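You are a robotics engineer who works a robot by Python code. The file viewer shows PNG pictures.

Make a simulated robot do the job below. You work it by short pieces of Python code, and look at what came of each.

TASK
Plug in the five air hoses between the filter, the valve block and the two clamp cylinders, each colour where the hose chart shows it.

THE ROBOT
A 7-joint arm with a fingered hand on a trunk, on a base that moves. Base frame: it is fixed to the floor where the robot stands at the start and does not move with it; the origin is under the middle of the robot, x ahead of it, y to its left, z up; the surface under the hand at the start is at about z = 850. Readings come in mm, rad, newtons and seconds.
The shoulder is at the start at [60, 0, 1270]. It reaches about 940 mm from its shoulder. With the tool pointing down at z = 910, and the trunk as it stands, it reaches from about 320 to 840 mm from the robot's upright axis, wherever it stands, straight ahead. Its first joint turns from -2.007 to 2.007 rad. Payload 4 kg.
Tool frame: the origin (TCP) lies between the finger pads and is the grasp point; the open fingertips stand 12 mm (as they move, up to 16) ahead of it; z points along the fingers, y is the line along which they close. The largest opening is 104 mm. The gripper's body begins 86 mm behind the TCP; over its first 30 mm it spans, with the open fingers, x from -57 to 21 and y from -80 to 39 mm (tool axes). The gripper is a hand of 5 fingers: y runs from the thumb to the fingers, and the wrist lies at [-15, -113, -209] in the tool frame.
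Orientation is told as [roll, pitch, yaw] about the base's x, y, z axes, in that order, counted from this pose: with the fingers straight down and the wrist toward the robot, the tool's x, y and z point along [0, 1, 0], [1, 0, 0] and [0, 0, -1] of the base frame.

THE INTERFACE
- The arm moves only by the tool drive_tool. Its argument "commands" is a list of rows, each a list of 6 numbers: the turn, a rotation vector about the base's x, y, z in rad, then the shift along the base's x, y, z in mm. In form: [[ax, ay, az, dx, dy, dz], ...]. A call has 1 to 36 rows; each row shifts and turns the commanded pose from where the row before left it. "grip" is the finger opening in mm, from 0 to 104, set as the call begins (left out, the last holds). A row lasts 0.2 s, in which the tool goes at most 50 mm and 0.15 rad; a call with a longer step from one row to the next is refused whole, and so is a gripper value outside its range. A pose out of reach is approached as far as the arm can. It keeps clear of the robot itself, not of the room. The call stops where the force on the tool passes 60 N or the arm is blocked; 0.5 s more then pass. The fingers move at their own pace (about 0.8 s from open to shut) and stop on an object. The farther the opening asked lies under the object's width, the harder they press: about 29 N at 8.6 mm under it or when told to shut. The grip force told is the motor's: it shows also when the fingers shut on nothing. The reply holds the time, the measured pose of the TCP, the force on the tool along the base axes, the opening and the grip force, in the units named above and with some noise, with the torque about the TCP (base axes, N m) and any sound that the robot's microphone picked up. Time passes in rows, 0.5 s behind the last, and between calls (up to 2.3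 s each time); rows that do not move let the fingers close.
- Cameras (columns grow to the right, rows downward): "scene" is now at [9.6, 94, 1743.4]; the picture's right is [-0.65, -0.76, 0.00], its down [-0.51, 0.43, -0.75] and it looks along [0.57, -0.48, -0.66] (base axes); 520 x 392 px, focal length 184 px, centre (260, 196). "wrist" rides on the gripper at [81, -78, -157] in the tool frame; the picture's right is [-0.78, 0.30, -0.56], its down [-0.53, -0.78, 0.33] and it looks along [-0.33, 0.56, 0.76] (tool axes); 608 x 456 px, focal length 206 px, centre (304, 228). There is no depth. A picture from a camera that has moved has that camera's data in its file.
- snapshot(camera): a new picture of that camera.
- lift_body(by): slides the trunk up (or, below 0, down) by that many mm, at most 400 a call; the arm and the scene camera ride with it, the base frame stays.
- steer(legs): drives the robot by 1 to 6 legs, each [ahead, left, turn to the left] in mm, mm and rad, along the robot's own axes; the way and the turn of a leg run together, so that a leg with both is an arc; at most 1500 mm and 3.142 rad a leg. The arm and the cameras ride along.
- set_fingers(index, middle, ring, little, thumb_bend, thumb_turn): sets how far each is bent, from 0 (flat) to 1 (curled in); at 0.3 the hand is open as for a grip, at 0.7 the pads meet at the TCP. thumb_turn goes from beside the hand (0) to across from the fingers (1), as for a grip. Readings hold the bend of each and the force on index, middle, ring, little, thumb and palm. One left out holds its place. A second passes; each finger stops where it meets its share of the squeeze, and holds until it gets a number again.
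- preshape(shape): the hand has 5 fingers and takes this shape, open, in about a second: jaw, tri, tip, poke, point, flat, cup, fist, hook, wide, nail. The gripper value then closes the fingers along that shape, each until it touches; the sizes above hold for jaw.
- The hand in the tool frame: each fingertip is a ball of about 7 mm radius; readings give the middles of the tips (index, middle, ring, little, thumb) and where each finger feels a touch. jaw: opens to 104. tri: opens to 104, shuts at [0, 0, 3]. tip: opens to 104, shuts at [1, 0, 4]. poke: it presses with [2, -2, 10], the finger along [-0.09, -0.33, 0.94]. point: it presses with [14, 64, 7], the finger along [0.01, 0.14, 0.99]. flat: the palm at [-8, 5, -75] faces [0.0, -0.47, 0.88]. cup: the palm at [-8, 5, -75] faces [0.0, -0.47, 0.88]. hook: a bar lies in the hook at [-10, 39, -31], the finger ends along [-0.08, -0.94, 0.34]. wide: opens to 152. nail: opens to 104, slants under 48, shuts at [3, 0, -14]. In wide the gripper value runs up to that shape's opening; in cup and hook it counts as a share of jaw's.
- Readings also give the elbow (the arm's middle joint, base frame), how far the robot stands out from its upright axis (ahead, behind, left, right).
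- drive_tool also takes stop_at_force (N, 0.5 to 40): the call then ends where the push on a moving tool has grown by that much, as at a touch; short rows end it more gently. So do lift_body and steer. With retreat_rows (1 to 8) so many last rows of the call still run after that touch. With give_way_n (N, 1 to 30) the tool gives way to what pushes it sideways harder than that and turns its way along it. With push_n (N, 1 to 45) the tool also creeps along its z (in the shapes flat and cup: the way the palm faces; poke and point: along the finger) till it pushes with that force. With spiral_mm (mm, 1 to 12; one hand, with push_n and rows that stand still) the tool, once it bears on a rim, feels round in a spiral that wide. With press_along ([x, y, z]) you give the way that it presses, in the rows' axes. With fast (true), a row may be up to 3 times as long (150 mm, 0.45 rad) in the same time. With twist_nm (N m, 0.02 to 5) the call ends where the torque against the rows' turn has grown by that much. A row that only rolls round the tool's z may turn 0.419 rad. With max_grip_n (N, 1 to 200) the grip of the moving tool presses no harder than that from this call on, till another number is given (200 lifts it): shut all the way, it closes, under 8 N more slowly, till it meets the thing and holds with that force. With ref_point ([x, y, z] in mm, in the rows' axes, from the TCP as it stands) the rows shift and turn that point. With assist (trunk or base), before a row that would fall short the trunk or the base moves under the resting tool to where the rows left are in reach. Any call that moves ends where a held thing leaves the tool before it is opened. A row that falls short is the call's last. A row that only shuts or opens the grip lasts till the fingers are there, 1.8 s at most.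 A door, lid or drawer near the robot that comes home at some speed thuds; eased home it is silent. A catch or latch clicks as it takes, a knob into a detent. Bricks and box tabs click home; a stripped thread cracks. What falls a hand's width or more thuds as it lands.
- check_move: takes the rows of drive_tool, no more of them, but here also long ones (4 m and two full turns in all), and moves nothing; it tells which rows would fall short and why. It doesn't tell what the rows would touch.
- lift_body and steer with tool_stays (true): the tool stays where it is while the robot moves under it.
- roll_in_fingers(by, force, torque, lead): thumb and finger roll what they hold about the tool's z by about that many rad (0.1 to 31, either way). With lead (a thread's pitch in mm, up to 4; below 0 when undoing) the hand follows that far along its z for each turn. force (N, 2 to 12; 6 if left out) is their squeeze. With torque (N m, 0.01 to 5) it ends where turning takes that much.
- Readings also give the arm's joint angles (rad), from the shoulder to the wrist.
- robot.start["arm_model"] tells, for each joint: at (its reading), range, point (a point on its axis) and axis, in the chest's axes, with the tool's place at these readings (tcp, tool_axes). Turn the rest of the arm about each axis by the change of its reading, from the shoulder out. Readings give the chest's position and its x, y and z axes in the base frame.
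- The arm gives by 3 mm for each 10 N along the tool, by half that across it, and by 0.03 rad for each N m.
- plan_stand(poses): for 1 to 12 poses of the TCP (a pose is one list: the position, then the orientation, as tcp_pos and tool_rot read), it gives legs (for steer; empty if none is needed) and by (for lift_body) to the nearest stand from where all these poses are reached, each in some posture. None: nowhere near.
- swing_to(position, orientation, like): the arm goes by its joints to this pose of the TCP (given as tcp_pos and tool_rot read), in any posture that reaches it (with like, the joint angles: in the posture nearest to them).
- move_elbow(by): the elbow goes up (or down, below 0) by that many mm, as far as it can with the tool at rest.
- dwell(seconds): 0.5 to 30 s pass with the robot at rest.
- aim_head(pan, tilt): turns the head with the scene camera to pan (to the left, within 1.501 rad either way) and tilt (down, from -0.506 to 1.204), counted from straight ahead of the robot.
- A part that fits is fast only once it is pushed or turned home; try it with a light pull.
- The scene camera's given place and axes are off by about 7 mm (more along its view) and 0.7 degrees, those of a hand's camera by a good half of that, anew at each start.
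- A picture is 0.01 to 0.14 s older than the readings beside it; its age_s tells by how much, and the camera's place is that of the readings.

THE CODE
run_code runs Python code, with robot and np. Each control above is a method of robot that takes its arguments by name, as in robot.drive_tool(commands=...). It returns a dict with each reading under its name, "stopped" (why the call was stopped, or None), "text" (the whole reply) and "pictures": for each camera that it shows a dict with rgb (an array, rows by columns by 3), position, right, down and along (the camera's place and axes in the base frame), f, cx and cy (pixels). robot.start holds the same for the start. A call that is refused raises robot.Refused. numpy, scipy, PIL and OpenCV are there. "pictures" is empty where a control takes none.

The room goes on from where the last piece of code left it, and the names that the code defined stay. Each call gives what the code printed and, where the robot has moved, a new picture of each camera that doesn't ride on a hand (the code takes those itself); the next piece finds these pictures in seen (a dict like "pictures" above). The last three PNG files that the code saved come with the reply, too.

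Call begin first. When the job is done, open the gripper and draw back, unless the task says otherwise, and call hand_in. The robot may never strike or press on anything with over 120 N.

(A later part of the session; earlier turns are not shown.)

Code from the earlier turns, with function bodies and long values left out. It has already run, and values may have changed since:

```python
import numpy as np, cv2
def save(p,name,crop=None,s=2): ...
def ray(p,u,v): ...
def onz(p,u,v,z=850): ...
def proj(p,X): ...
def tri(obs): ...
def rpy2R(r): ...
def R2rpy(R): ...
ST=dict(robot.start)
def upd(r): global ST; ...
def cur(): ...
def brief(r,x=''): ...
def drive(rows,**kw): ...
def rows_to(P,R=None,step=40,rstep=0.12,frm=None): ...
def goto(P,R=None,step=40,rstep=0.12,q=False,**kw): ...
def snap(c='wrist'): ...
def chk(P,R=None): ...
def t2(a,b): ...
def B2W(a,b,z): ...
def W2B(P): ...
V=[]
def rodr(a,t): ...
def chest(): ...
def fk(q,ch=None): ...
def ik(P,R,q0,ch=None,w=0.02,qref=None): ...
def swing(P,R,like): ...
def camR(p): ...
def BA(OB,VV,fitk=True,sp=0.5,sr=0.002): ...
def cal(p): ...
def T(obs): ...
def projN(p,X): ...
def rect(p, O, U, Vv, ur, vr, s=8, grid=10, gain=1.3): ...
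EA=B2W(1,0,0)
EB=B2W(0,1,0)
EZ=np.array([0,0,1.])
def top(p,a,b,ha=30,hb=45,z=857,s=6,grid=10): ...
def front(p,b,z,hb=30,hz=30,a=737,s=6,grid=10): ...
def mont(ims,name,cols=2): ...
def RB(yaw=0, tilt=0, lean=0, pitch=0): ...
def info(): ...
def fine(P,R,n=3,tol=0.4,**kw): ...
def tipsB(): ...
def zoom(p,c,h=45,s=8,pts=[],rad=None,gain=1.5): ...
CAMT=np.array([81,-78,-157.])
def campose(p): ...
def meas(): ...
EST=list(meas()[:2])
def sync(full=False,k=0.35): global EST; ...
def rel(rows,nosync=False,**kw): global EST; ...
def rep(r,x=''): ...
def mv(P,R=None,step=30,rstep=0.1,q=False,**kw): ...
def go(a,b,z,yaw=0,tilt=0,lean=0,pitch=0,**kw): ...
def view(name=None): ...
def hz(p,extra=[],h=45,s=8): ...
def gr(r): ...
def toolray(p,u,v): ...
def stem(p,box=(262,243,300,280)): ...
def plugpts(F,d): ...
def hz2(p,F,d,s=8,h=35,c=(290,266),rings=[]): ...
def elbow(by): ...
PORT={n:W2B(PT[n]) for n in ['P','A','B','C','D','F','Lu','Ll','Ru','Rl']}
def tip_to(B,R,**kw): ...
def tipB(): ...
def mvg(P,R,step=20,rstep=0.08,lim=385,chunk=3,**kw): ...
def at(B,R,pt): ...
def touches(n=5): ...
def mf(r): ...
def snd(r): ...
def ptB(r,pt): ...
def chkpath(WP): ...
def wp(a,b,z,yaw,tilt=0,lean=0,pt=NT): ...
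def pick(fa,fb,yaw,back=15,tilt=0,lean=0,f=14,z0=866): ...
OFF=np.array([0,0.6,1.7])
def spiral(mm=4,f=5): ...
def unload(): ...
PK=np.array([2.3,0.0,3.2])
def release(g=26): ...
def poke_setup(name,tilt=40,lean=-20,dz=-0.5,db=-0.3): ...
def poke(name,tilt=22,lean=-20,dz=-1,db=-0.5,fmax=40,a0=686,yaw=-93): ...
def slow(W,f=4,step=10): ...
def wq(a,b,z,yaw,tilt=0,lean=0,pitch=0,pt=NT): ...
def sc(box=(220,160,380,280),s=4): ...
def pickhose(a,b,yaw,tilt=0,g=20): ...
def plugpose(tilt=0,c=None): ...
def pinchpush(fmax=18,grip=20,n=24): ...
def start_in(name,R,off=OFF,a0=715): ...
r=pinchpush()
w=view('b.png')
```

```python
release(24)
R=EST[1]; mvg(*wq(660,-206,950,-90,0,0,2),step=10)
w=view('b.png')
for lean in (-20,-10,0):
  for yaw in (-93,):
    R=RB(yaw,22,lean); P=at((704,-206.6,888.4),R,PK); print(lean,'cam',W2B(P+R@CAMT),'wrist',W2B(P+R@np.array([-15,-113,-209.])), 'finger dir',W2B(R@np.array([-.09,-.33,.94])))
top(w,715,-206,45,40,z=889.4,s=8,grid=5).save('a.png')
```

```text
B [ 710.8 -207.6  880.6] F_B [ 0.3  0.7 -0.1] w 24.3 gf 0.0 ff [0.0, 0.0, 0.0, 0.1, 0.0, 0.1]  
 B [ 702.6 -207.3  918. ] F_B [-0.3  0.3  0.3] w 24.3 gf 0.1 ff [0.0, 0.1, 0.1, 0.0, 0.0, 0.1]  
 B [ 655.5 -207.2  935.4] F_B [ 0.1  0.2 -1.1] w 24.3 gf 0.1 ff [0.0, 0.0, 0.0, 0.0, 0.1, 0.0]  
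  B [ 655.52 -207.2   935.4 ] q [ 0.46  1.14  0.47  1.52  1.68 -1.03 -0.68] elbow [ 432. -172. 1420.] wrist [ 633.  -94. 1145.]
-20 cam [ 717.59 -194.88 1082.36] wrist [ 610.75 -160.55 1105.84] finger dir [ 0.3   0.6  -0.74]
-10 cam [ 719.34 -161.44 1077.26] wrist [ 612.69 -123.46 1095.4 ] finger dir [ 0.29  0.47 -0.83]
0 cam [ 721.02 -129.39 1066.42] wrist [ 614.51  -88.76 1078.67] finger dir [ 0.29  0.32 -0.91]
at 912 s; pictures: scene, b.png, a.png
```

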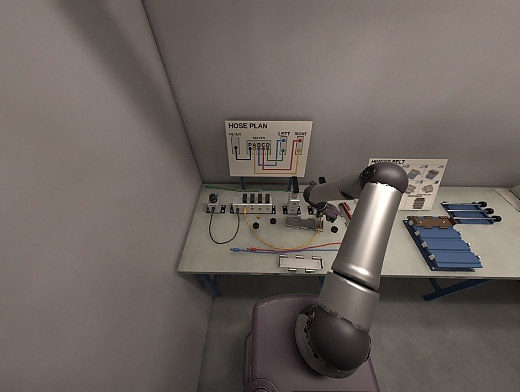

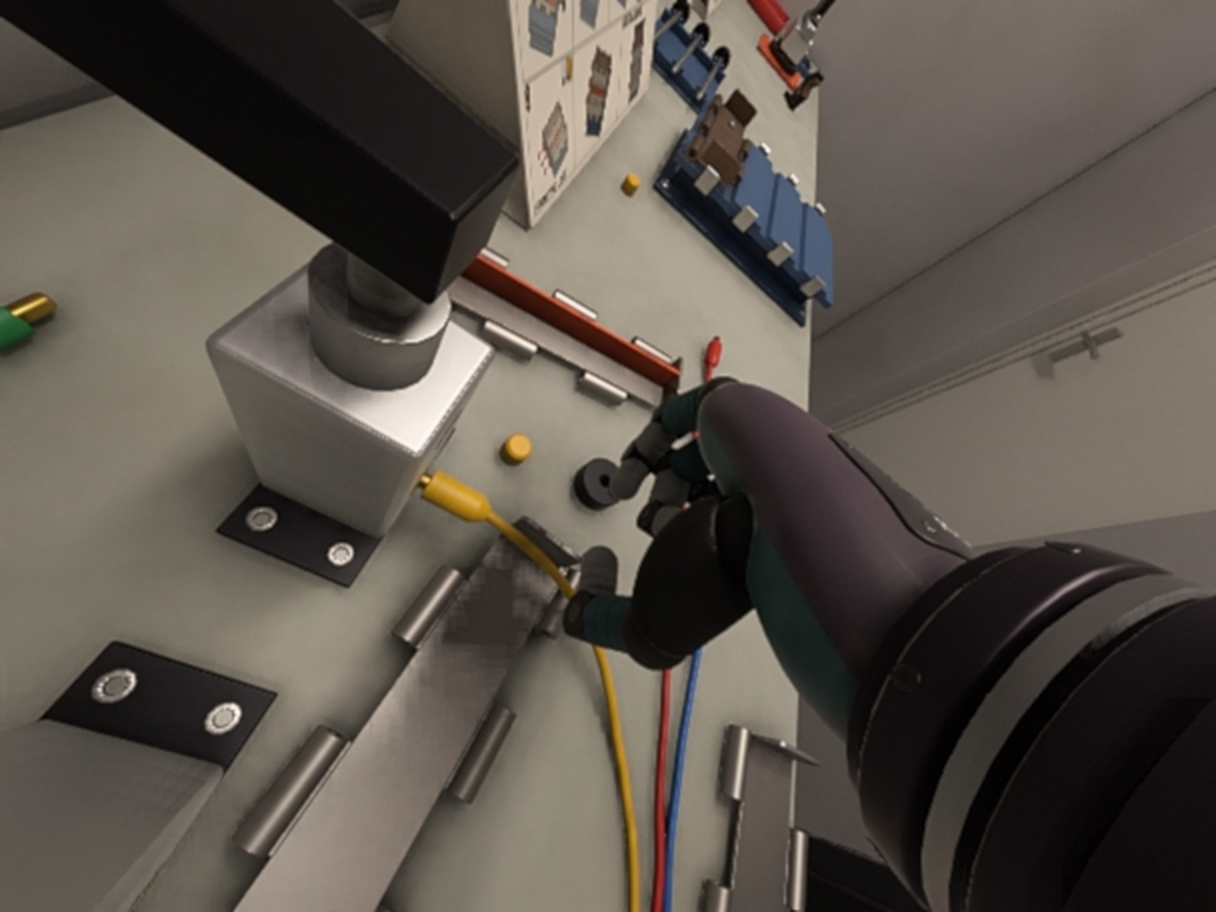

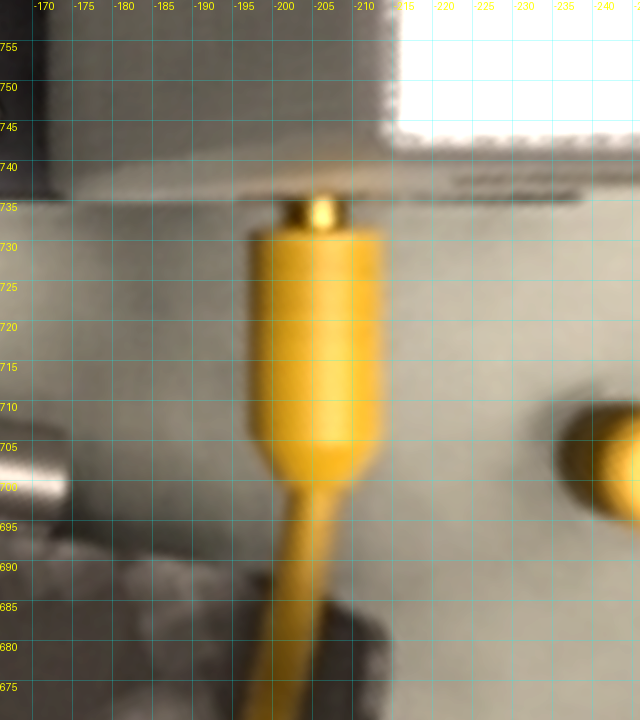

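```python
poke_setup('Rl',tilt=22)
ok=poke('Rl',db=0.3); print(ok)
```

```text
B [ 676.3 -206.2  936.7] F_B [ 0.1 -0.9 -0.5] w 24.3 gf 0.2 ff [0.1, 0.0, 0.0, 0.1, 0.1, 0.0]  
  B [ 676.26 -206.2   936.7 ] q [ 0.69  1.09  0.52  1.66  1.5  -0.57 -0.4 ] elbow [ 385. -228. 1437.] wrist [ 583. -165. 1153.]
 B [ 673.5 -208.8  905.9] F_B [-0.   0.6  0.4] w 0.0 gf 0.1 ff [0.1, 0.2, 0.0, 0.1, 0.1, 0.1]  
 B [ 679.9 -207.1  891.4] F_B [-2.7 -0.8  0.3] w 0.0 gf 0.1 ff [0.1, 0.1, 0.0, 0.0, 0.1, 0.0] STOP: stopped in row 8: the force on the tool changed by as much as was asked; the commanded pose now lies on the row's line, as far along as the tool got 
0 ball [ 684.  -206.9  888.8] F [-4.2  1.   2. ] 0.0 [1.9, 1.1, 3.8] None [] 
1 ball [ 683.6 -207.7  887.5] F [-5.3  1.   1.9] 0.1 [1.9, 1.1, 3.8] None [] 
2 ball [ 686.7 -208.   889.3] F [-4.5  0.6  1.9] 0.0 [1.9, 1.1, 3.8] None [] 
3 ball [ 688.3 -206.8  891.2] F [-4.6 -0.7  1.4] 0.0 [2.9, -1.3, 1.5] None [] 
4 ball [ 688.  -204.4  894.7] F [-6.  -1.8  0.1] 0.1 [3.2, -5.9, -0.3] None [] 
5 ball [ 688.5 -204.6  894.5] F [-7.6 -1.7  0.3] 0.0 [3.2, -5.9, -0.3] None [] 
6 ball [ 690.2 -203.7  894. ] F [-9.8 -2.  -0. ] 0.0 [4.0, -6.4, 0.1] None [] 
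7 ball [ 694.2 -201.5  895.3] F [-5.4  0.3  0.3] 2.1 [4.0, -6.4, 0.1] [7.6, -5.8, 5.1] [] 
8 ball [ 693.8 -201.9  895.6] F [-7.3  0.6  1.2] 3.5 [3.6, -5.9, -0.4] [7.9, -3.7, 4.2] [] 
9 ball [ 692.6 -202.8  895.8] F [-11.6   0.4   0.6] 8.1 [4.1, -6.0, -0.1] [6.7, -5.0, 7.3] [] 
10 ball [ 693.8 -202.2  894.2] F [-13.1   0.3   0.5] 9.4 [4.3, -7.7, -0.5] [6.8, -5.2, 5.0] [] 
11 ball [ 695.7 -202.4  896.7] F [-14.    0.5   0.8] 9.5 [4.4, -7.6, -1.6] [7.1, -6.4, 4.8] [] 
 B [ 648.2 -206.6  908.1] F_B [ 0.4 -1.3  0. ] w 0.0 gf 0.1 ff [0.0, 0.0, 0.0, 0.1, 0.1, 0.1]  
False
at 936 s; pictures: scene, b.png, a.png
```

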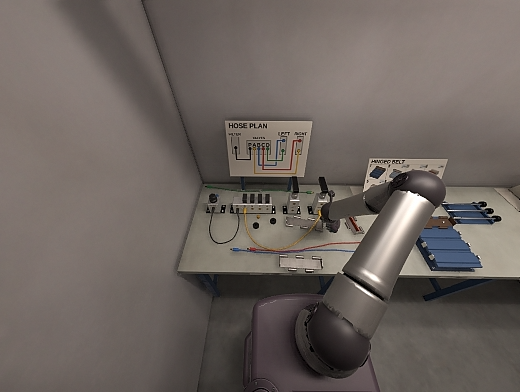

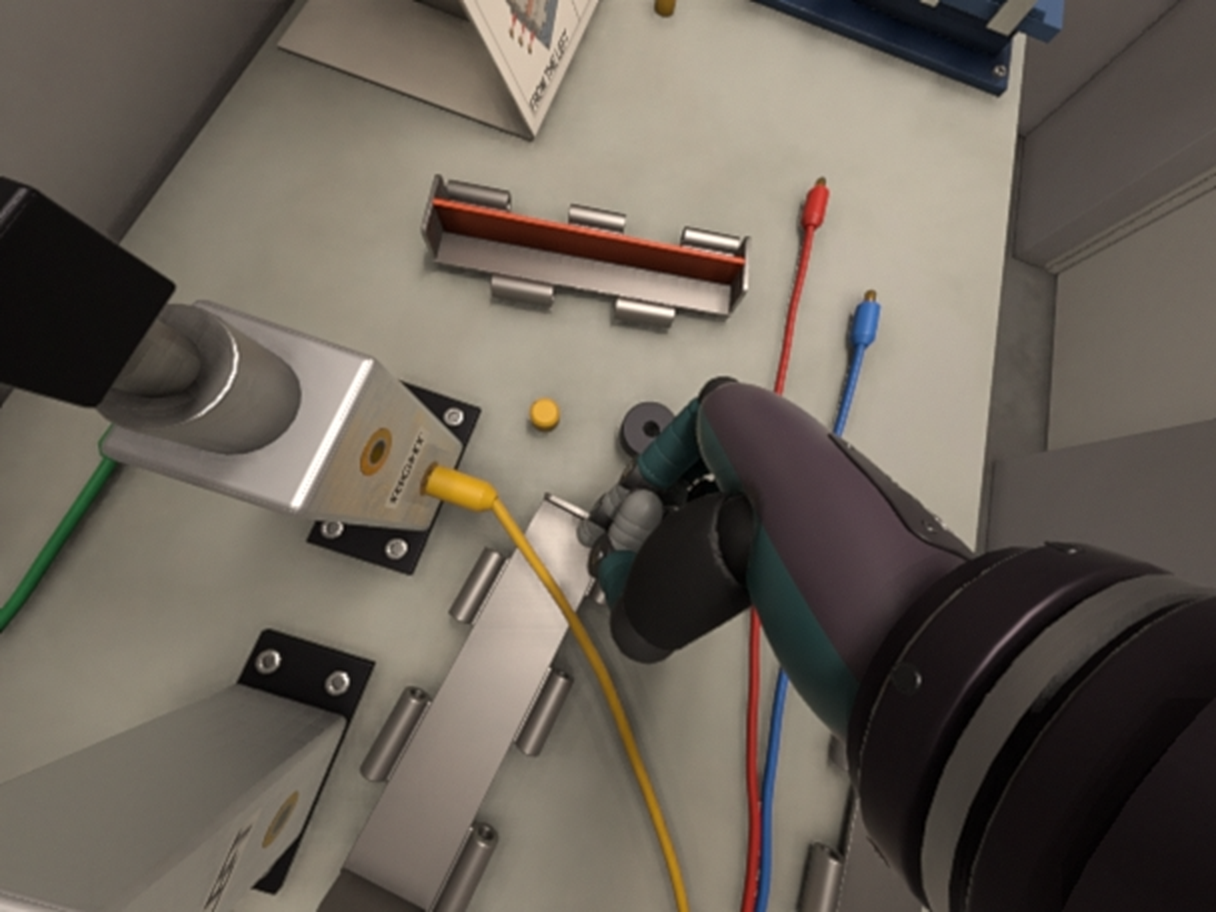

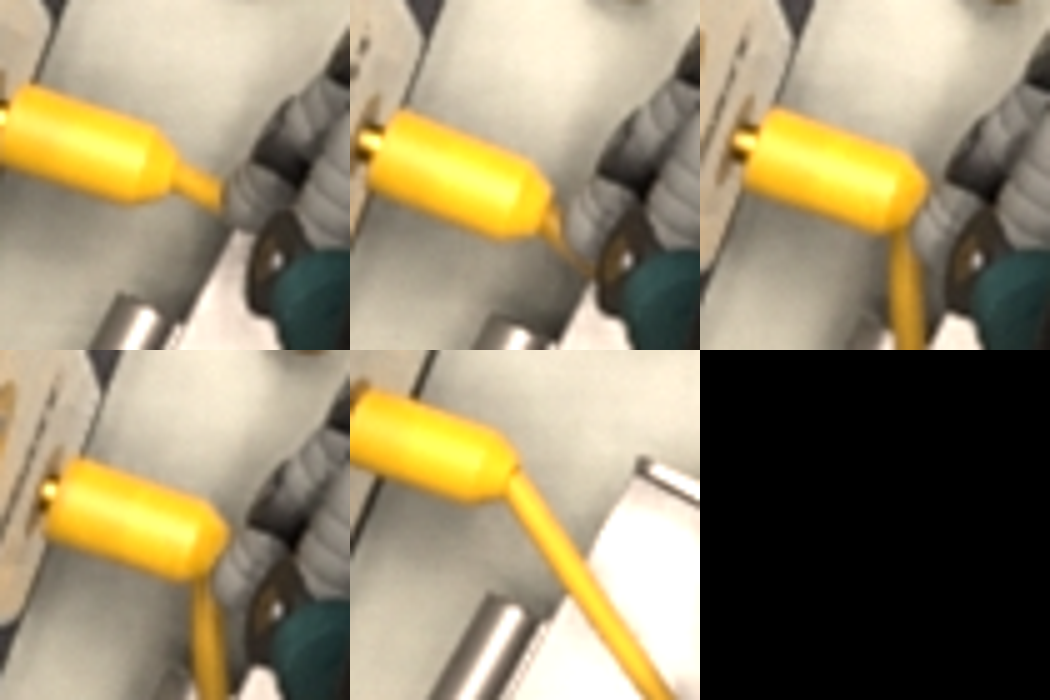

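```python
print(PK,ST['fingertips'],ST['bend'])
w=V[-1]
mont([top(w,705,-206,45,40,z=889.4,s=8,grid=5),top(w,660,-150,70,110,z=855,s=3.5,grid=10)],'a.png',2)
```

```text
[2.3 0.  3.2] [[2.6, -2.5, 2.3], [-8.2, -3.9, -46.9], [-24.7, -7.6, -56.2], [-37.7, -7.4, -62.3], [6.4, -2.1, -41.0]] [0.71, 0.93, 0.95, 0.96, 1.0, 1.0]
at 936 s; pictures: a.png
```

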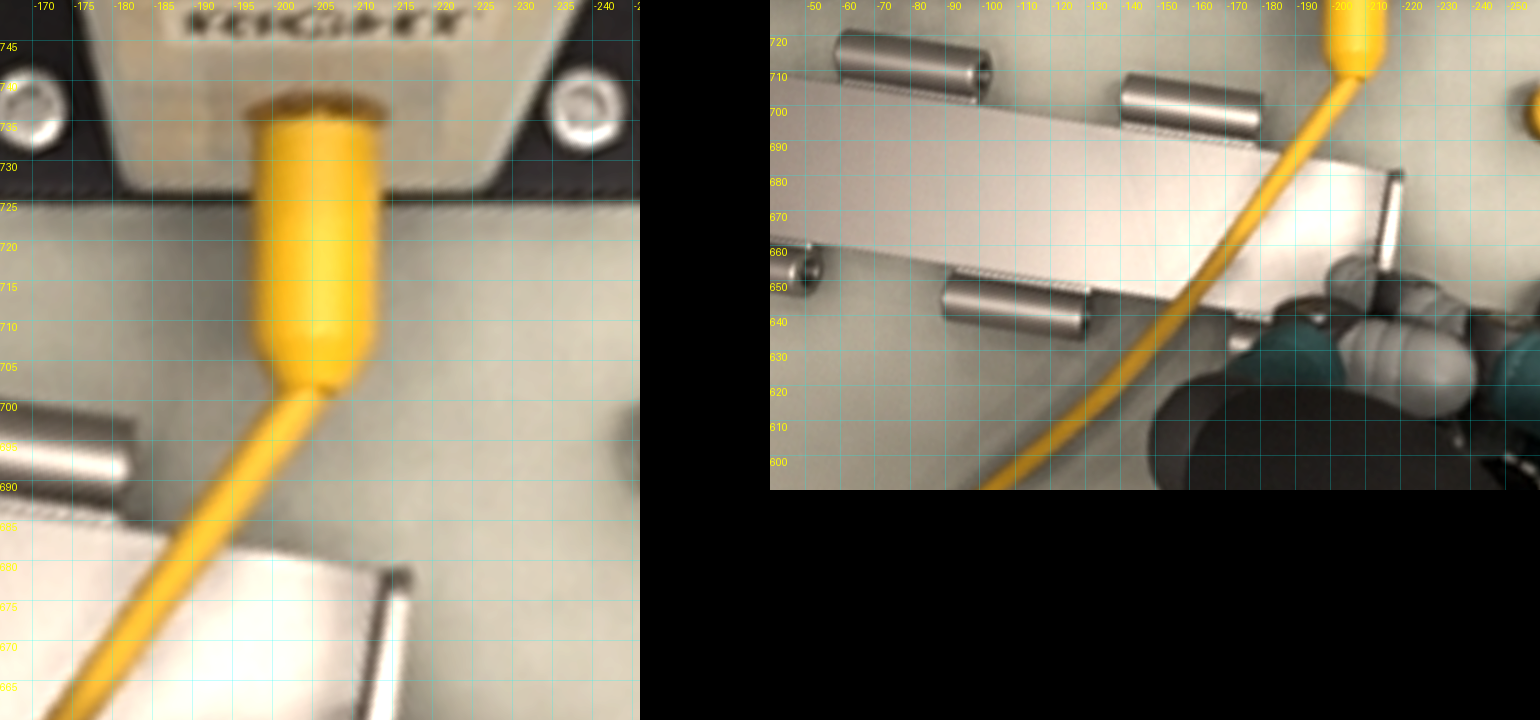

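```python
def poke(name,tilt=22,lean=-20,dz=-1,db=-0.5,fmax=40,a0=686,yaw=-93,n=40):
    B=PORT[name]; R=RB(yaw,tilt,lean); pk=np.array(ST['fingertips'][0])
    mv(at((672,B[1]+db,B[2]+14),R,pk),R,step=6,q=True)
    mv(at((a0,B[1]+db,B[2]+dz),R,pk),R,step=3,stop_at_force=4)
    ims=[]; got=False; cor=np.zeros(3); hist=[]
    for i in range(n):
        r=rel([[0,0,0,*(EA*1.5+EB*cor[1]+EZ*cor[2])]]+[[0]*6]*2,nosync=True); t=r.get('touch'); F=mf(r); b=ptB(r,r['fingertips'][0])
        print(i,'ball',b.round(1),'F',F.round(1),r['finger forces'][0],r['fingertips'][0],t[0] if t else None,snd(r),r['stopped'] or '')
        e=np.array([0,B[1]+db-b[1],B[2]+dz-b[2]]); cor=np.clip(0.35*np.sign(e)*np.maximum(abs(e)-0.8,0),-1.2,1.2)
        if i%5==0: ims.append(zoom(snap(),(280,260),35,5))
        if snd(r): got=True
        if F[0]<-fmax or r['stopped'] or got or b[0]>704 or np.hypot(F[1],F[2])>7 or np.hypot(b[1]-B[1],b[2]-B[2])>8: break
    ims.append(zoom(snap(),(280,260),35,5))
    r=rel([[0,0,0,*(-EA*6)]]*5+[[0,0,0,*(-EA*5+EZ*4)]]*4+[[0]*6],nosync=True); rep(r); sync(True)
    w=view('b.png'); ims.append(zoom(w,(250,260),35,5)); mont(ims,'a.png',3); return got
ok=poke('Rl',db=-0.3); print(ok)
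```

```text
B [ 682.3 -210.8  887. ] F_B [ 0.1 -0.2  0.5] w 0.0 gf 0.0 ff [0.0, 0.1, 0.0, 0.0, 0.0, 0.0]  
0 ball [ 687.9 -206.7  888.1] F [-0.2  0.1  0.2] 0.1 [2.6, -2.5, 2.3] None [] 
1 ball [ 690.3 -207.5  887.7] F [ 0.1 -0.2  0.4] 0.0 [2.6, -2.5, 2.3] None [] 
2 ball [ 692.8 -207.4  887.4] F [-1.  -0.1 -0.6] 0.0 [2.5, -1.4, 3.1] None [] 
3 ball [ 693.1 -210.3  885.8] F [ 0.1 -0.3 -0.2] 0.0 [2.1, 2.5, 4.2] None [] 
4 ball [ 693.5 -209.7  885.7] F [-0.3 -0.5  0.3] 0.1 [2.1, 2.5, 4.2] None [] 
5 ball [ 694.3 -207.9  888.3] F [-2.  -0.8 -0. ] 0.3 [1.5, 0.9, 2.7] [8.0, 0.9, 6.3] [] 
6 ball [ 696.  -208.   888.1] F [-3.9 -1.  -0.3] 1.4 [2.8, 0.2, 3.5] [8.0, -0.8, 4.6] [] 
7 ball [ 695.4 -207.5  884.9] F [-5.7 -0.8  0.4] 2.8 [0.9, 1.7, 4.3] [6.7, 1.1, 5.9] [] 
8 ball [ 697.7 -207.4  885.8] F [-7.5 -0.4  0.2] 3.7 [2.8, 2.6, 4.1] [5.5, 2.7, 5.9] [] 
9 ball [ 697.1 -206.6  889.3] F [-9.7 -1.7 -0.6] 6.0 [3.3, -1.0, 1.9] [7.4, -0.6, 4.0] [] 
10 ball [ 697.4 -206.1  887.7] F [-12.4  -1.5  -0.4] 7.8 [2.5, -0.8, 3.4] [6.4, -2.1, 4.3] [] 
11 ball [ 699.2 -207.1  887.9] F [-13.   -1.8  -0. ] 8.4 [2.3, -0.2, 3.0] [6.0, -0.2, 4.4] ['heard: snap'] 
 B [ 651.9 -207.4  907.8] F_B [-0.5 -0.  -0.3] w 0.0 gf 0.1 ff [0.1, 0.0, 0.0, 0.1, 0.1, 0.0]  
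True
at 952 s; pictures: scene, b.png, a.png
```

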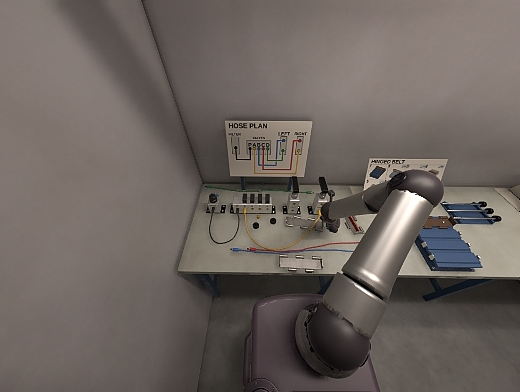

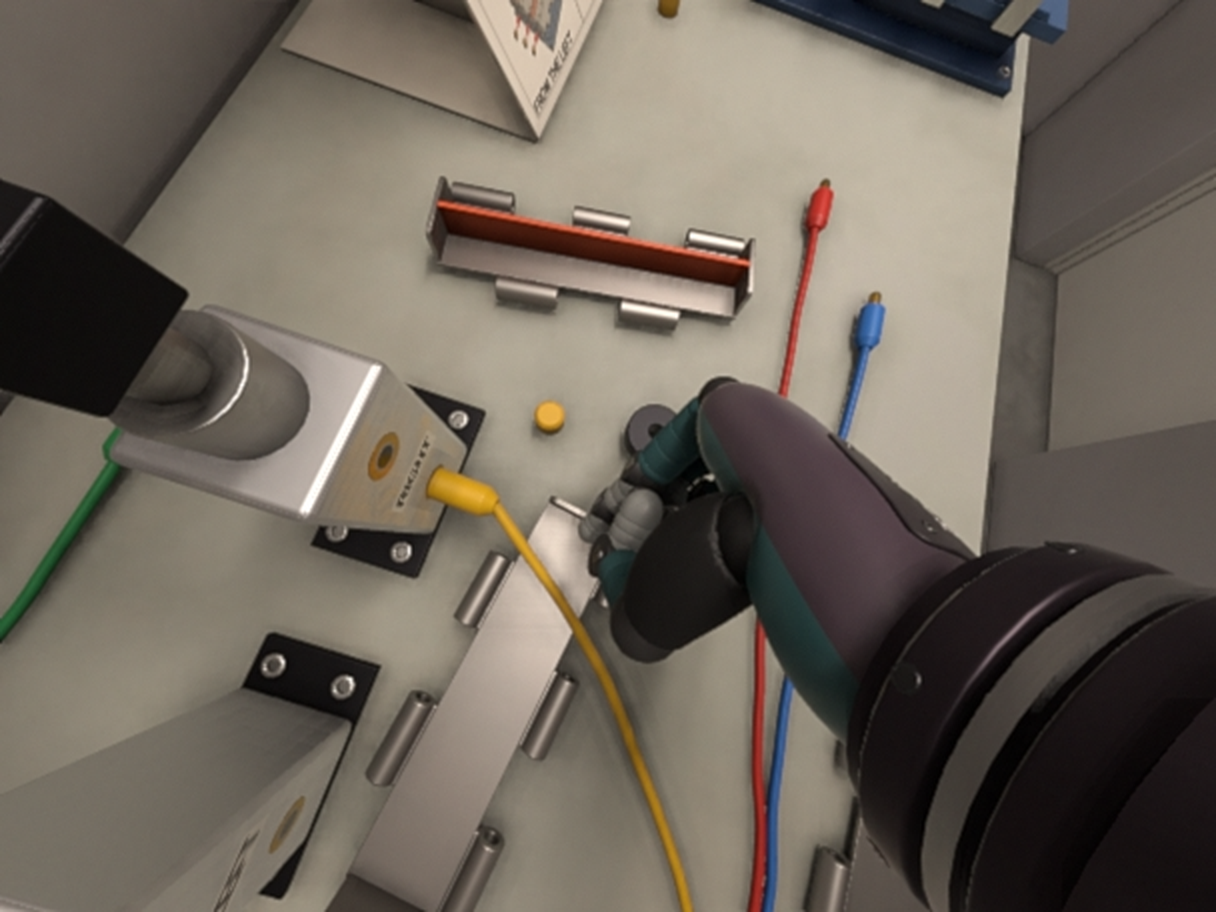

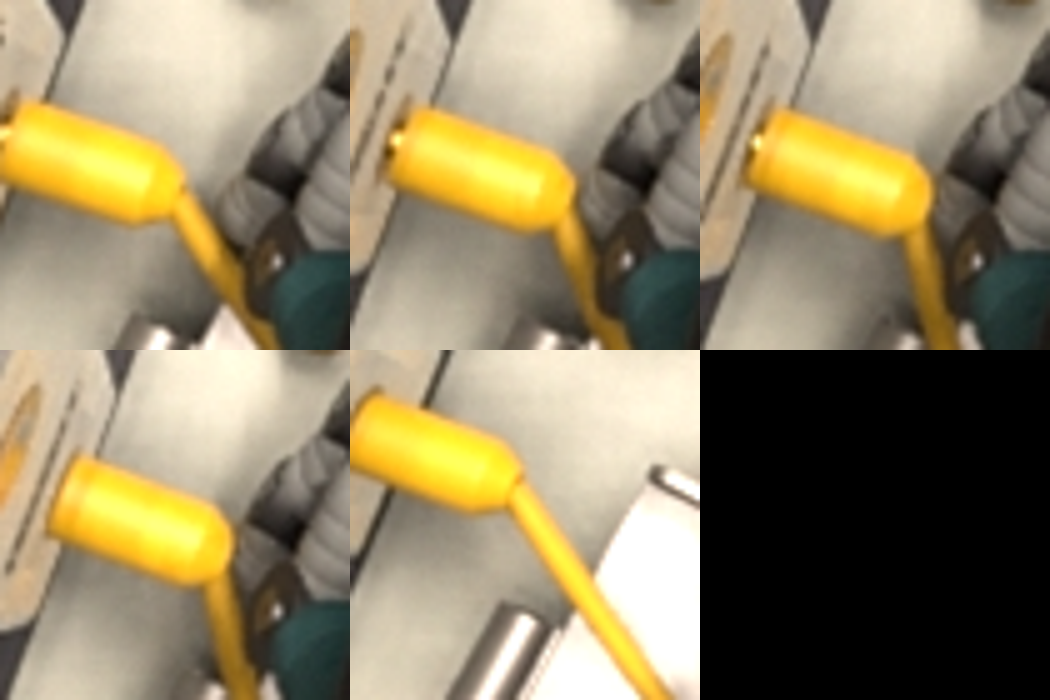

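```python
mvg(*wq(600,-200,1010,-90,10,-10,0),step=15)
r=upd(robot.preshape(shape='nail')); rel([[0]*6]*3,grip=28,max_grip_n=200)
mvg(*wp(540,-60,1060,-60),step=20)
w=view('b.png'); top(w,590,-60,200,450,z=855,s=1.6,grid=50).save('a.png')
```

```text
B [ 598.7 -196.1  995.4] F_B [ 0.2 -1.   0.1] w 0.0 gf 0.2 ff [0.0, 0.0, 0.1, 0.0, 0.0, 0.1]  
  B [ 598.7  -196.09  995.4 ] q [ 0.64  0.86  0.53  1.88  1.68 -0.8  -0.55] elbow [ 359. -190. 1506.] wrist [ 548. -118. 1214.]
 B [ 538.2  -62.9 1045.8] F_B [ 0.3 -0.1 -0.7] w 29.6 gf 0.1 ff [0.0, 0.0, 0.1, 0.0, 0.1, 0.1]  
  B [ 538.19  -62.92 1045.8 ] q [ 0.4   0.65  0.66  2.17  1.61 -0.96 -0.67] elbow [ 343. -114. 1552.] wrist [ 468.   27. 1256.]
at 963 s; pictures: scene, b.png, a.png
```

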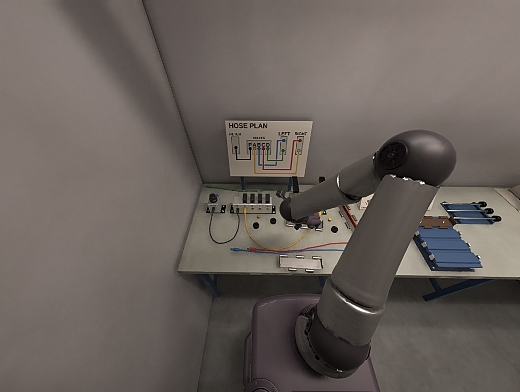

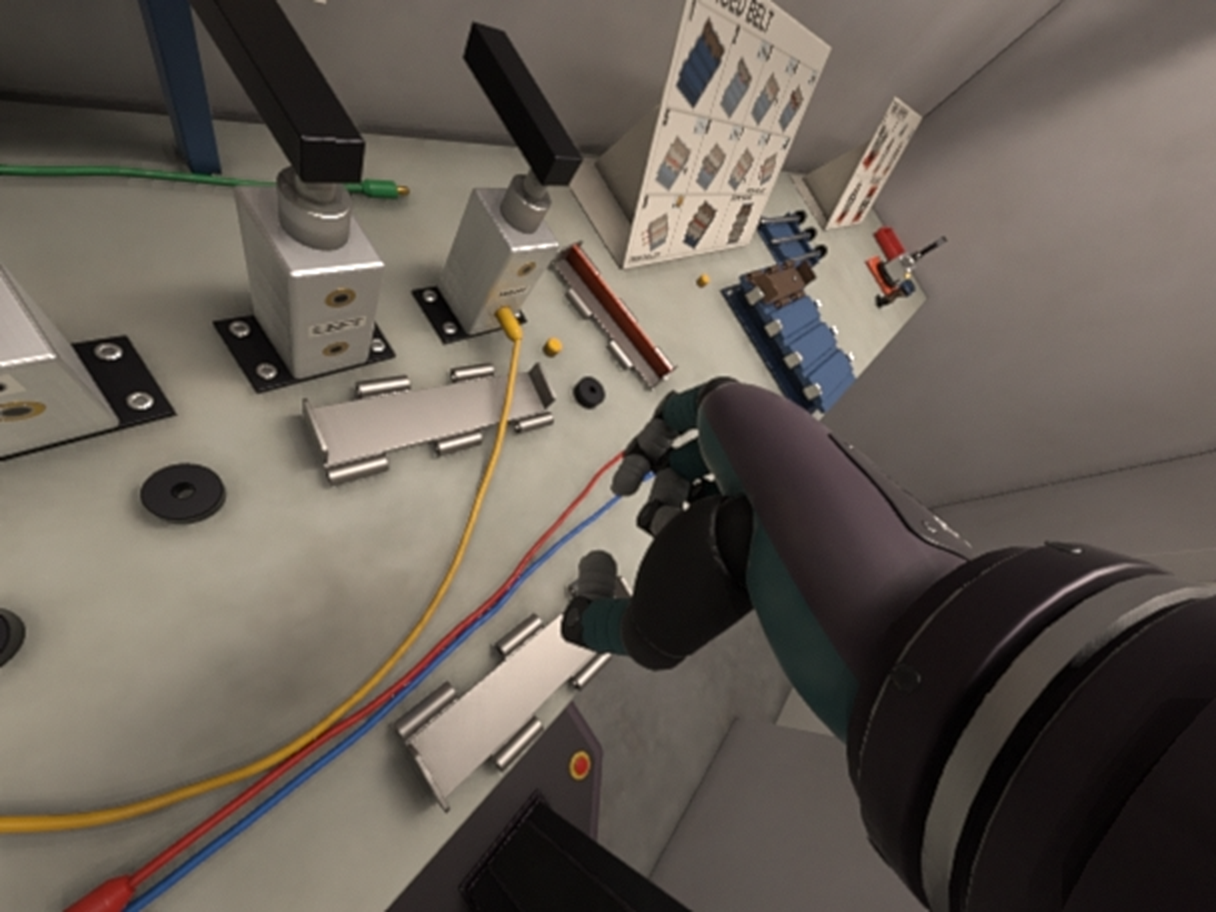

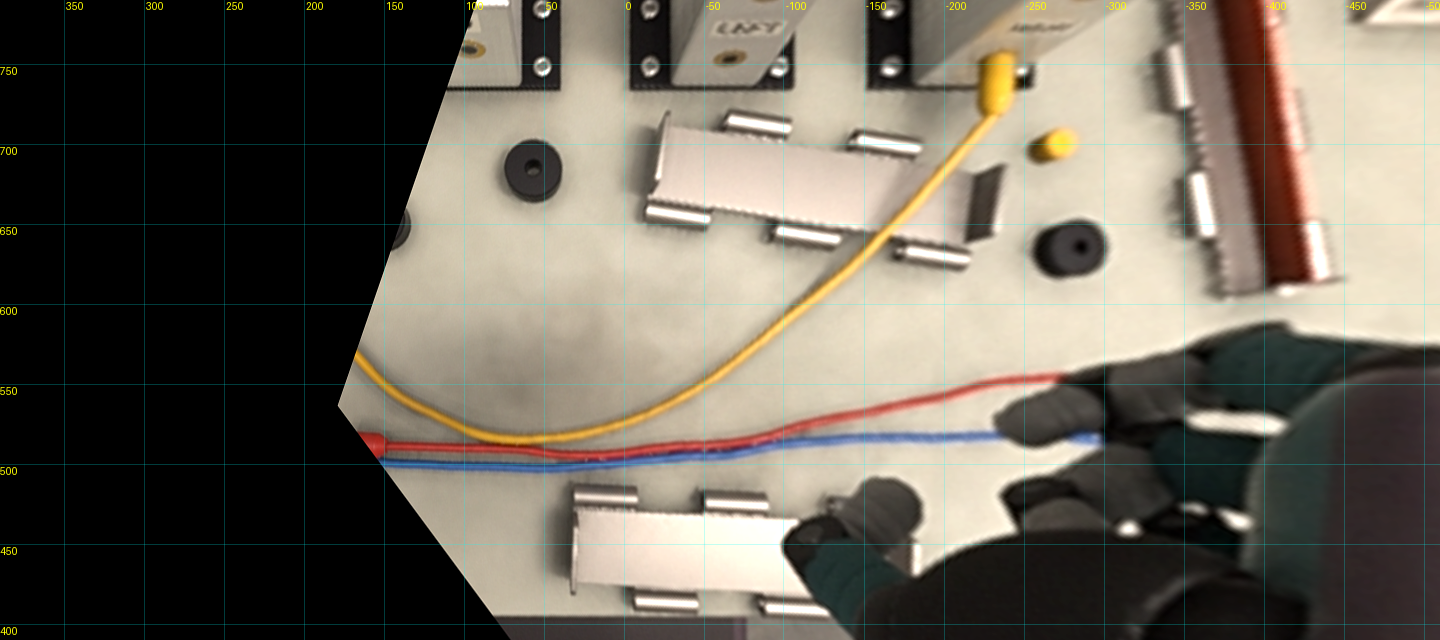

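```python
mvg(*wp(520,0,1040,-30),step=20)
r=upd(robot.steer(legs=[[0,170,0]])); sync(True); print(r['text'].split('robot x')[1][:40], r['stopped']); info()
mvg(*wp(515,215,960,0),step=20)
w=view('b.png'); top(w,530,200,110,150,z=857,s=4,grid=20).save('a.png')
p0=robot.start['pictures']['scene']
def sct(p): 
    q=dict(p); return q
print(V[0].keys(), [ (i,W2B(v['position']).round()) for i,v in enumerate(V[:14])])
```

```text
B [ 520.4   -2.5 1025. ] F_B [-0.5 -0.1 -0.2] w 29.6 gf 0.1 ff [0.0, 0.0, 0.0, 0.0, 0.0, 0.0]  
  B [ 520.43   -2.48 1025.  ] q [ 0.34  0.68  0.66  2.32  1.17 -0.83 -0.65] elbow [ 354. -105. 1546.] wrist [ 413.   40. 1234.]
, y, heading: [110.6, 116.3, -0.206]
sta None
  B [ 520.12  165.58 1025.6 ] q [ 0.35  0.67  0.66  2.32  1.18 -0.83 -0.66] elbow [ 349.   61. 1548.] wrist [ 412.  209. 1235.]
 B [515.4 210.7 944.8] F_B [ 0.6 -0.2 -0.6] w 29.6 gf 0.2 ff [0.1, 0.0, 0.0, 0.0, 0.0, 0.0]  
  B [515.4  210.67 944.8 ] q [ 0.35  0.98  0.58  2.29  0.53 -0.82 -0.67] elbow [ 419.   39. 1465.] wrist [ 402.  198. 1155.]
dict_keys(['position', 'right', 'down', 'along', 'f', 'cx', 'cy', 'age_s', 'rgb', 'tcp', 'R']) [(0, array([ 442.,  201., 1287.])), (1, array([ 521.,  311., 1136.])), (2, array([ 524.,  108., 1142.])), (3, array([ 521., -177., 1132.])), (4, array([ 604.,  -38., 1152.])), (5, array([ 604.,  -23., 1177.])), (6, array([ 614.,  210., 1167.])), (7, array([ 442., -173., 1258.])), (8, array([ 532.,   -4., 1258.])), (9, array([ 505.,  357., 1067.])), (10, array([ 506.,  357., 1031.])), (11, array([ 506.,  357., 1030.])), (12, array([ 506.,  357., 1030.])), (13, array([ 506.,  358., 1061.]))]
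at 972 s; pictures: scene, b.png, a.png
```

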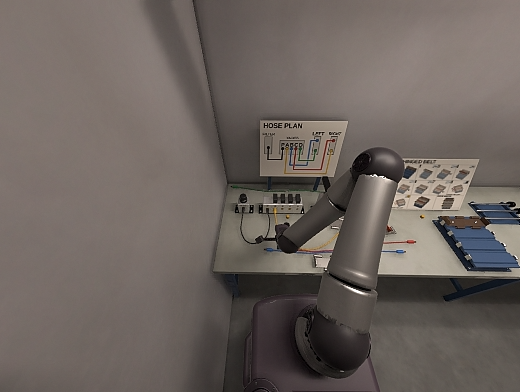

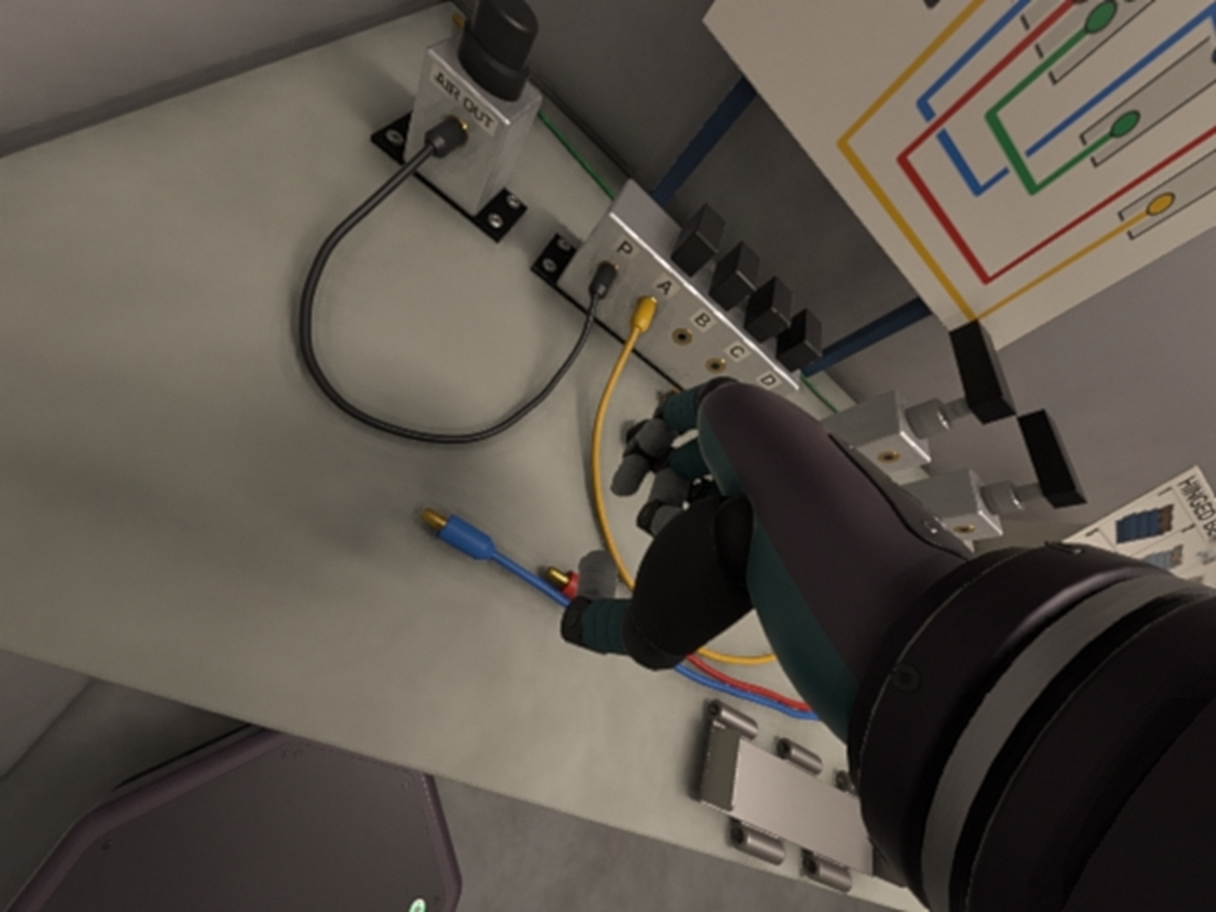

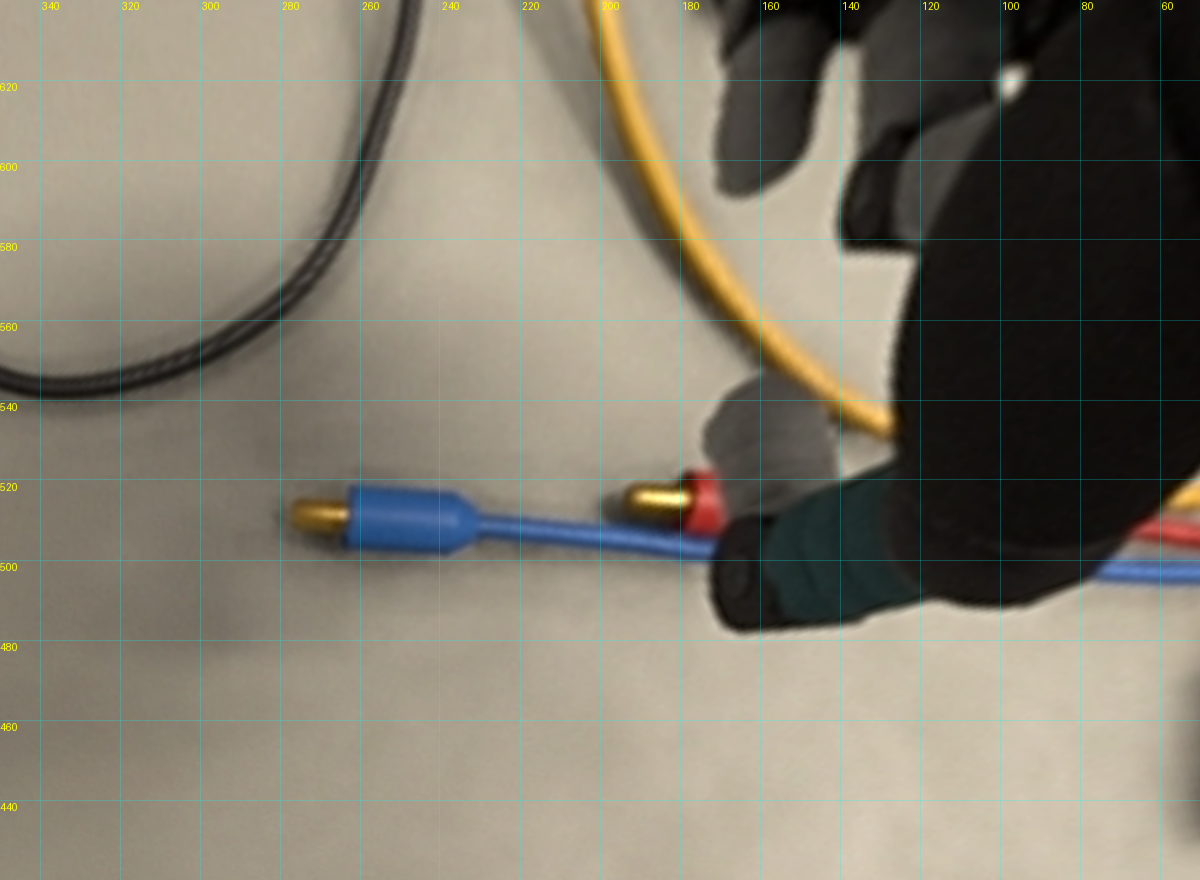

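```python
wv=V[-2]
mont([top(V[8],450,-80,70,150,z=855,s=3,grid=20),top(wv,450,-80,70,150,z=855,s=3,grid=20)],'c.png',1)
mvg(*wp(510,246,895,-2.5),step=15)
w=view(); top(w,510,250,35,45,z=858.7,s=10,grid=5).save('a.png')
```

```text
B [510.6 243.8 879.5] F_B [ 0.3 -0.   1. ] w 29.6 gf 0.1 ff [0.0, 0.1, 0.0, 0.1, 0.0, 0.1]  
  B [510.56 243.79 879.5 ] q [ 0.21  1.23  0.54  2.17  0.5  -0.99 -0.59] elbow [ 466.   70. 1392.] wrist [ 397.  235. 1091.]
at 975 s; pictures: scene, c.png, a.png
```

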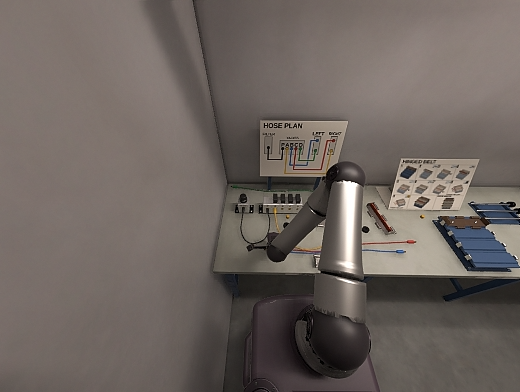

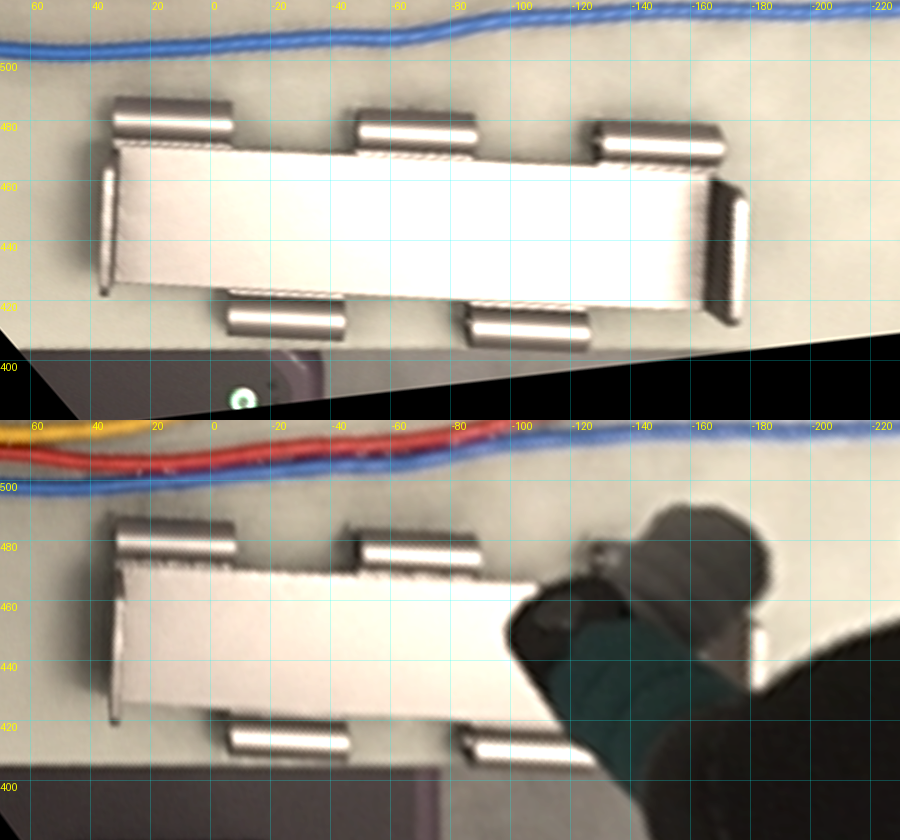

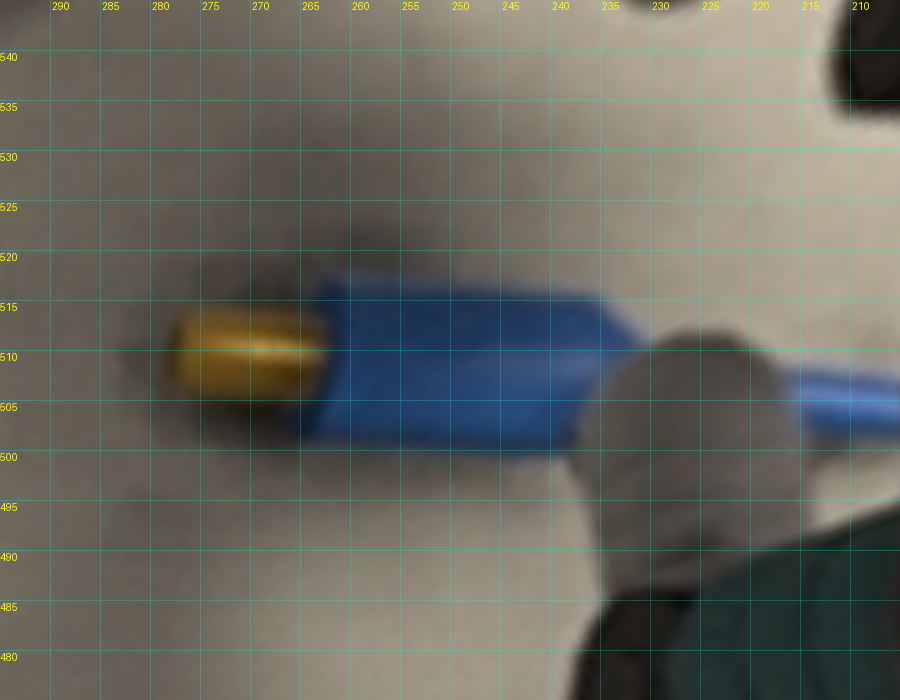

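```python
pick(509.2,264,-3.3,back=16.5)
```

```text
B [508.7 244.4 851. ] F_B [-0.6 -0.2 -0.6] w 29.6 gf 0.1 ff [0.0, 0.1, 0.0, 0.0, 0.0, 0.0]  
 B [508.2 245.  843.2] F_B [1.1 1.1 1.8] w 27.5 gf 0.1 ff [2.1, 0.1, 0.0, 0.0, 0.5, 0.1] STOP: stopped in row 11: the force on the tool changed by as much as was asked; the commanded pose now lies on the row's line, as far along as the tool got 
[[529.66 245.6  857.22]
 [485.94 248.34 857.4 ]]
982.1 w 11.6 gf 5.2 ff [6.1, 0.1, 4.4] tips [[4.4, 11.0, -13.4], [-9.7, -4.4, -53.5], [3.0, -14.8, -14.7]] touch [[3.8, 8.6, -12.5], None, None, None, [3.3, -8.7, -14.8]]
983.3 w 11.1 gf 4.7 ff [4.2, 0.0, 4.2] tips [[4.4, 11.0, -13.4], [-8.6, -3.4, -57.5], [3.0, -14.8, -14.7]] touch [[4.3, 6.5, -14.3], None, None, None, [3.1, -9.7, -14.8]]
984.3 w 9.5 gf 13.5 ff [12.7, 0.0, 12.7] tips [[3.2, 11.8, -14.3], [-8.6, -1.8, -58.9], [1.9, -14.6, -14.8]] touch [[2.9, 7.3, -13.7], None, None, None, [1.8, -9.3, -14.9]]
stem (array([282.93, 248.28]), np.float64(144.625))
at 985 s; pictures: scene, a.png
```

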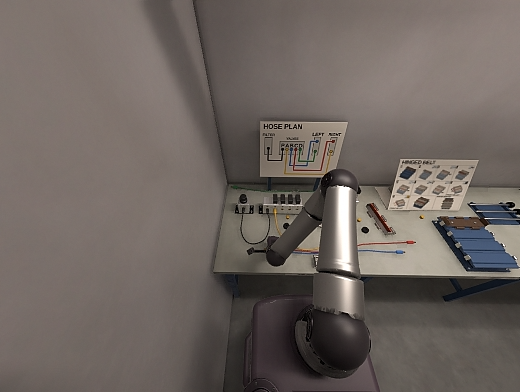

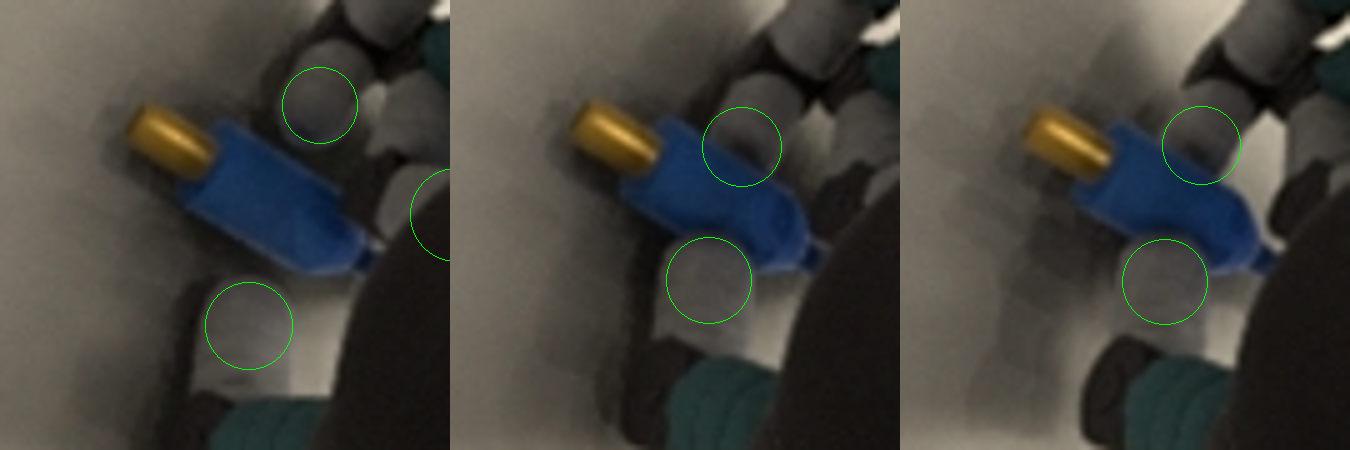

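```python
mvg(*wp(512,255,920,-3),step=10)
mvg(*wp(535,290,945,-20),step=12)
gr(ST)
mvg(*wq(585,250,955,-50,0,-10),step=12)
gr(ST)
mvg(*wq(640,190,945,-85,0,-25),step=12)
gr(ST)
w=view('b.png'); hz(w,s=8).save('a.png')
```

```text
B [511.6 249.7 905.5] F_B [-0.6 -0.2 -1.2] w 9.5 gf 13.8 ff [13.0, 0.0, 0.0, 0.0, 13.1, 0.1]  
  B [511.56 249.72 905.5 ] q [ 0.2   1.16  0.56  2.19  0.59 -0.96 -0.61] elbow [ 461.   76. 1419.] wrist [ 399.  242. 1116.]
 B [534.5 287.2 929.2] F_B [-0.1 -0.6 -0.4] w 9.9 gf 13.3 ff [13.5, 0.0, 0.0, 0.0, 13.5, 0.0]  
  B [534.52 287.17 929.2 ] q [ 0.07  1.13  0.68  2.07  1.   -1.07 -0.6 ] elbow [ 459.  114. 1425.] wrist [ 423.  313. 1139.]
990.2 w 9.9 gf 13.3 ff [13.5, 0.0, 13.5] tips [[3.2, 11.8, -14.3], [-8.6, -1.8, -58.9], [3.9, -13.7, -15.0]] touch [[3.1, 7.1, -14.5], None, None, None, [3.4, -9.0, -14.9]]
 B [582.5 247.3 938.4] F_B [-0.5 -0.  -0.1] w 9.9 gf 13.8 ff [13.5, 0.0, 0.0, 0.0, 13.4, 0.1]  
  B [582.48 247.32 938.4 ] q [ 0.21  1.14  0.77  1.84  1.48 -1.06 -0.69] elbow [ 452.   70. 1426.] wrist [ 522.  298. 1164.]
993.9 w 9.9 gf 13.8 ff [13.5, 0.0, 13.4] tips [[3.2, 11.8, -14.3], [-8.6, -1.8, -58.9], [3.9, -13.7, -15.0]] touch [[3.5, 6.3, -14.5], None, None, None, [2.6, -9.3, -15.2]]
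 B [636.7 195.  930.8] F_B [ 1.1  0.4 -0.3] w 9.6 gf 14.1 ff [14.2, 0.0, 0.0, 0.1, 14.1, 0.1]  
  B [636.66 194.97 930.8 ] q [ 0.43  1.24  0.84  1.58  1.83 -1.04 -0.68] elbow [ 446.    2. 1395.] wrist [ 620.  210. 1169.]
997.7 w 9.6 gf 14.1 ff [14.2, 0.0, 14.1] tips [[3.2, 11.8, -14.3], [-8.6, -1.8, -58.9], [1.7, -13.3, -15.0]] touch [[2.7, 7.6, -13.9], None, None, None, [2.4, -8.5, -16.1]]
at 998 s; pictures: scene, b.png, a.png
```

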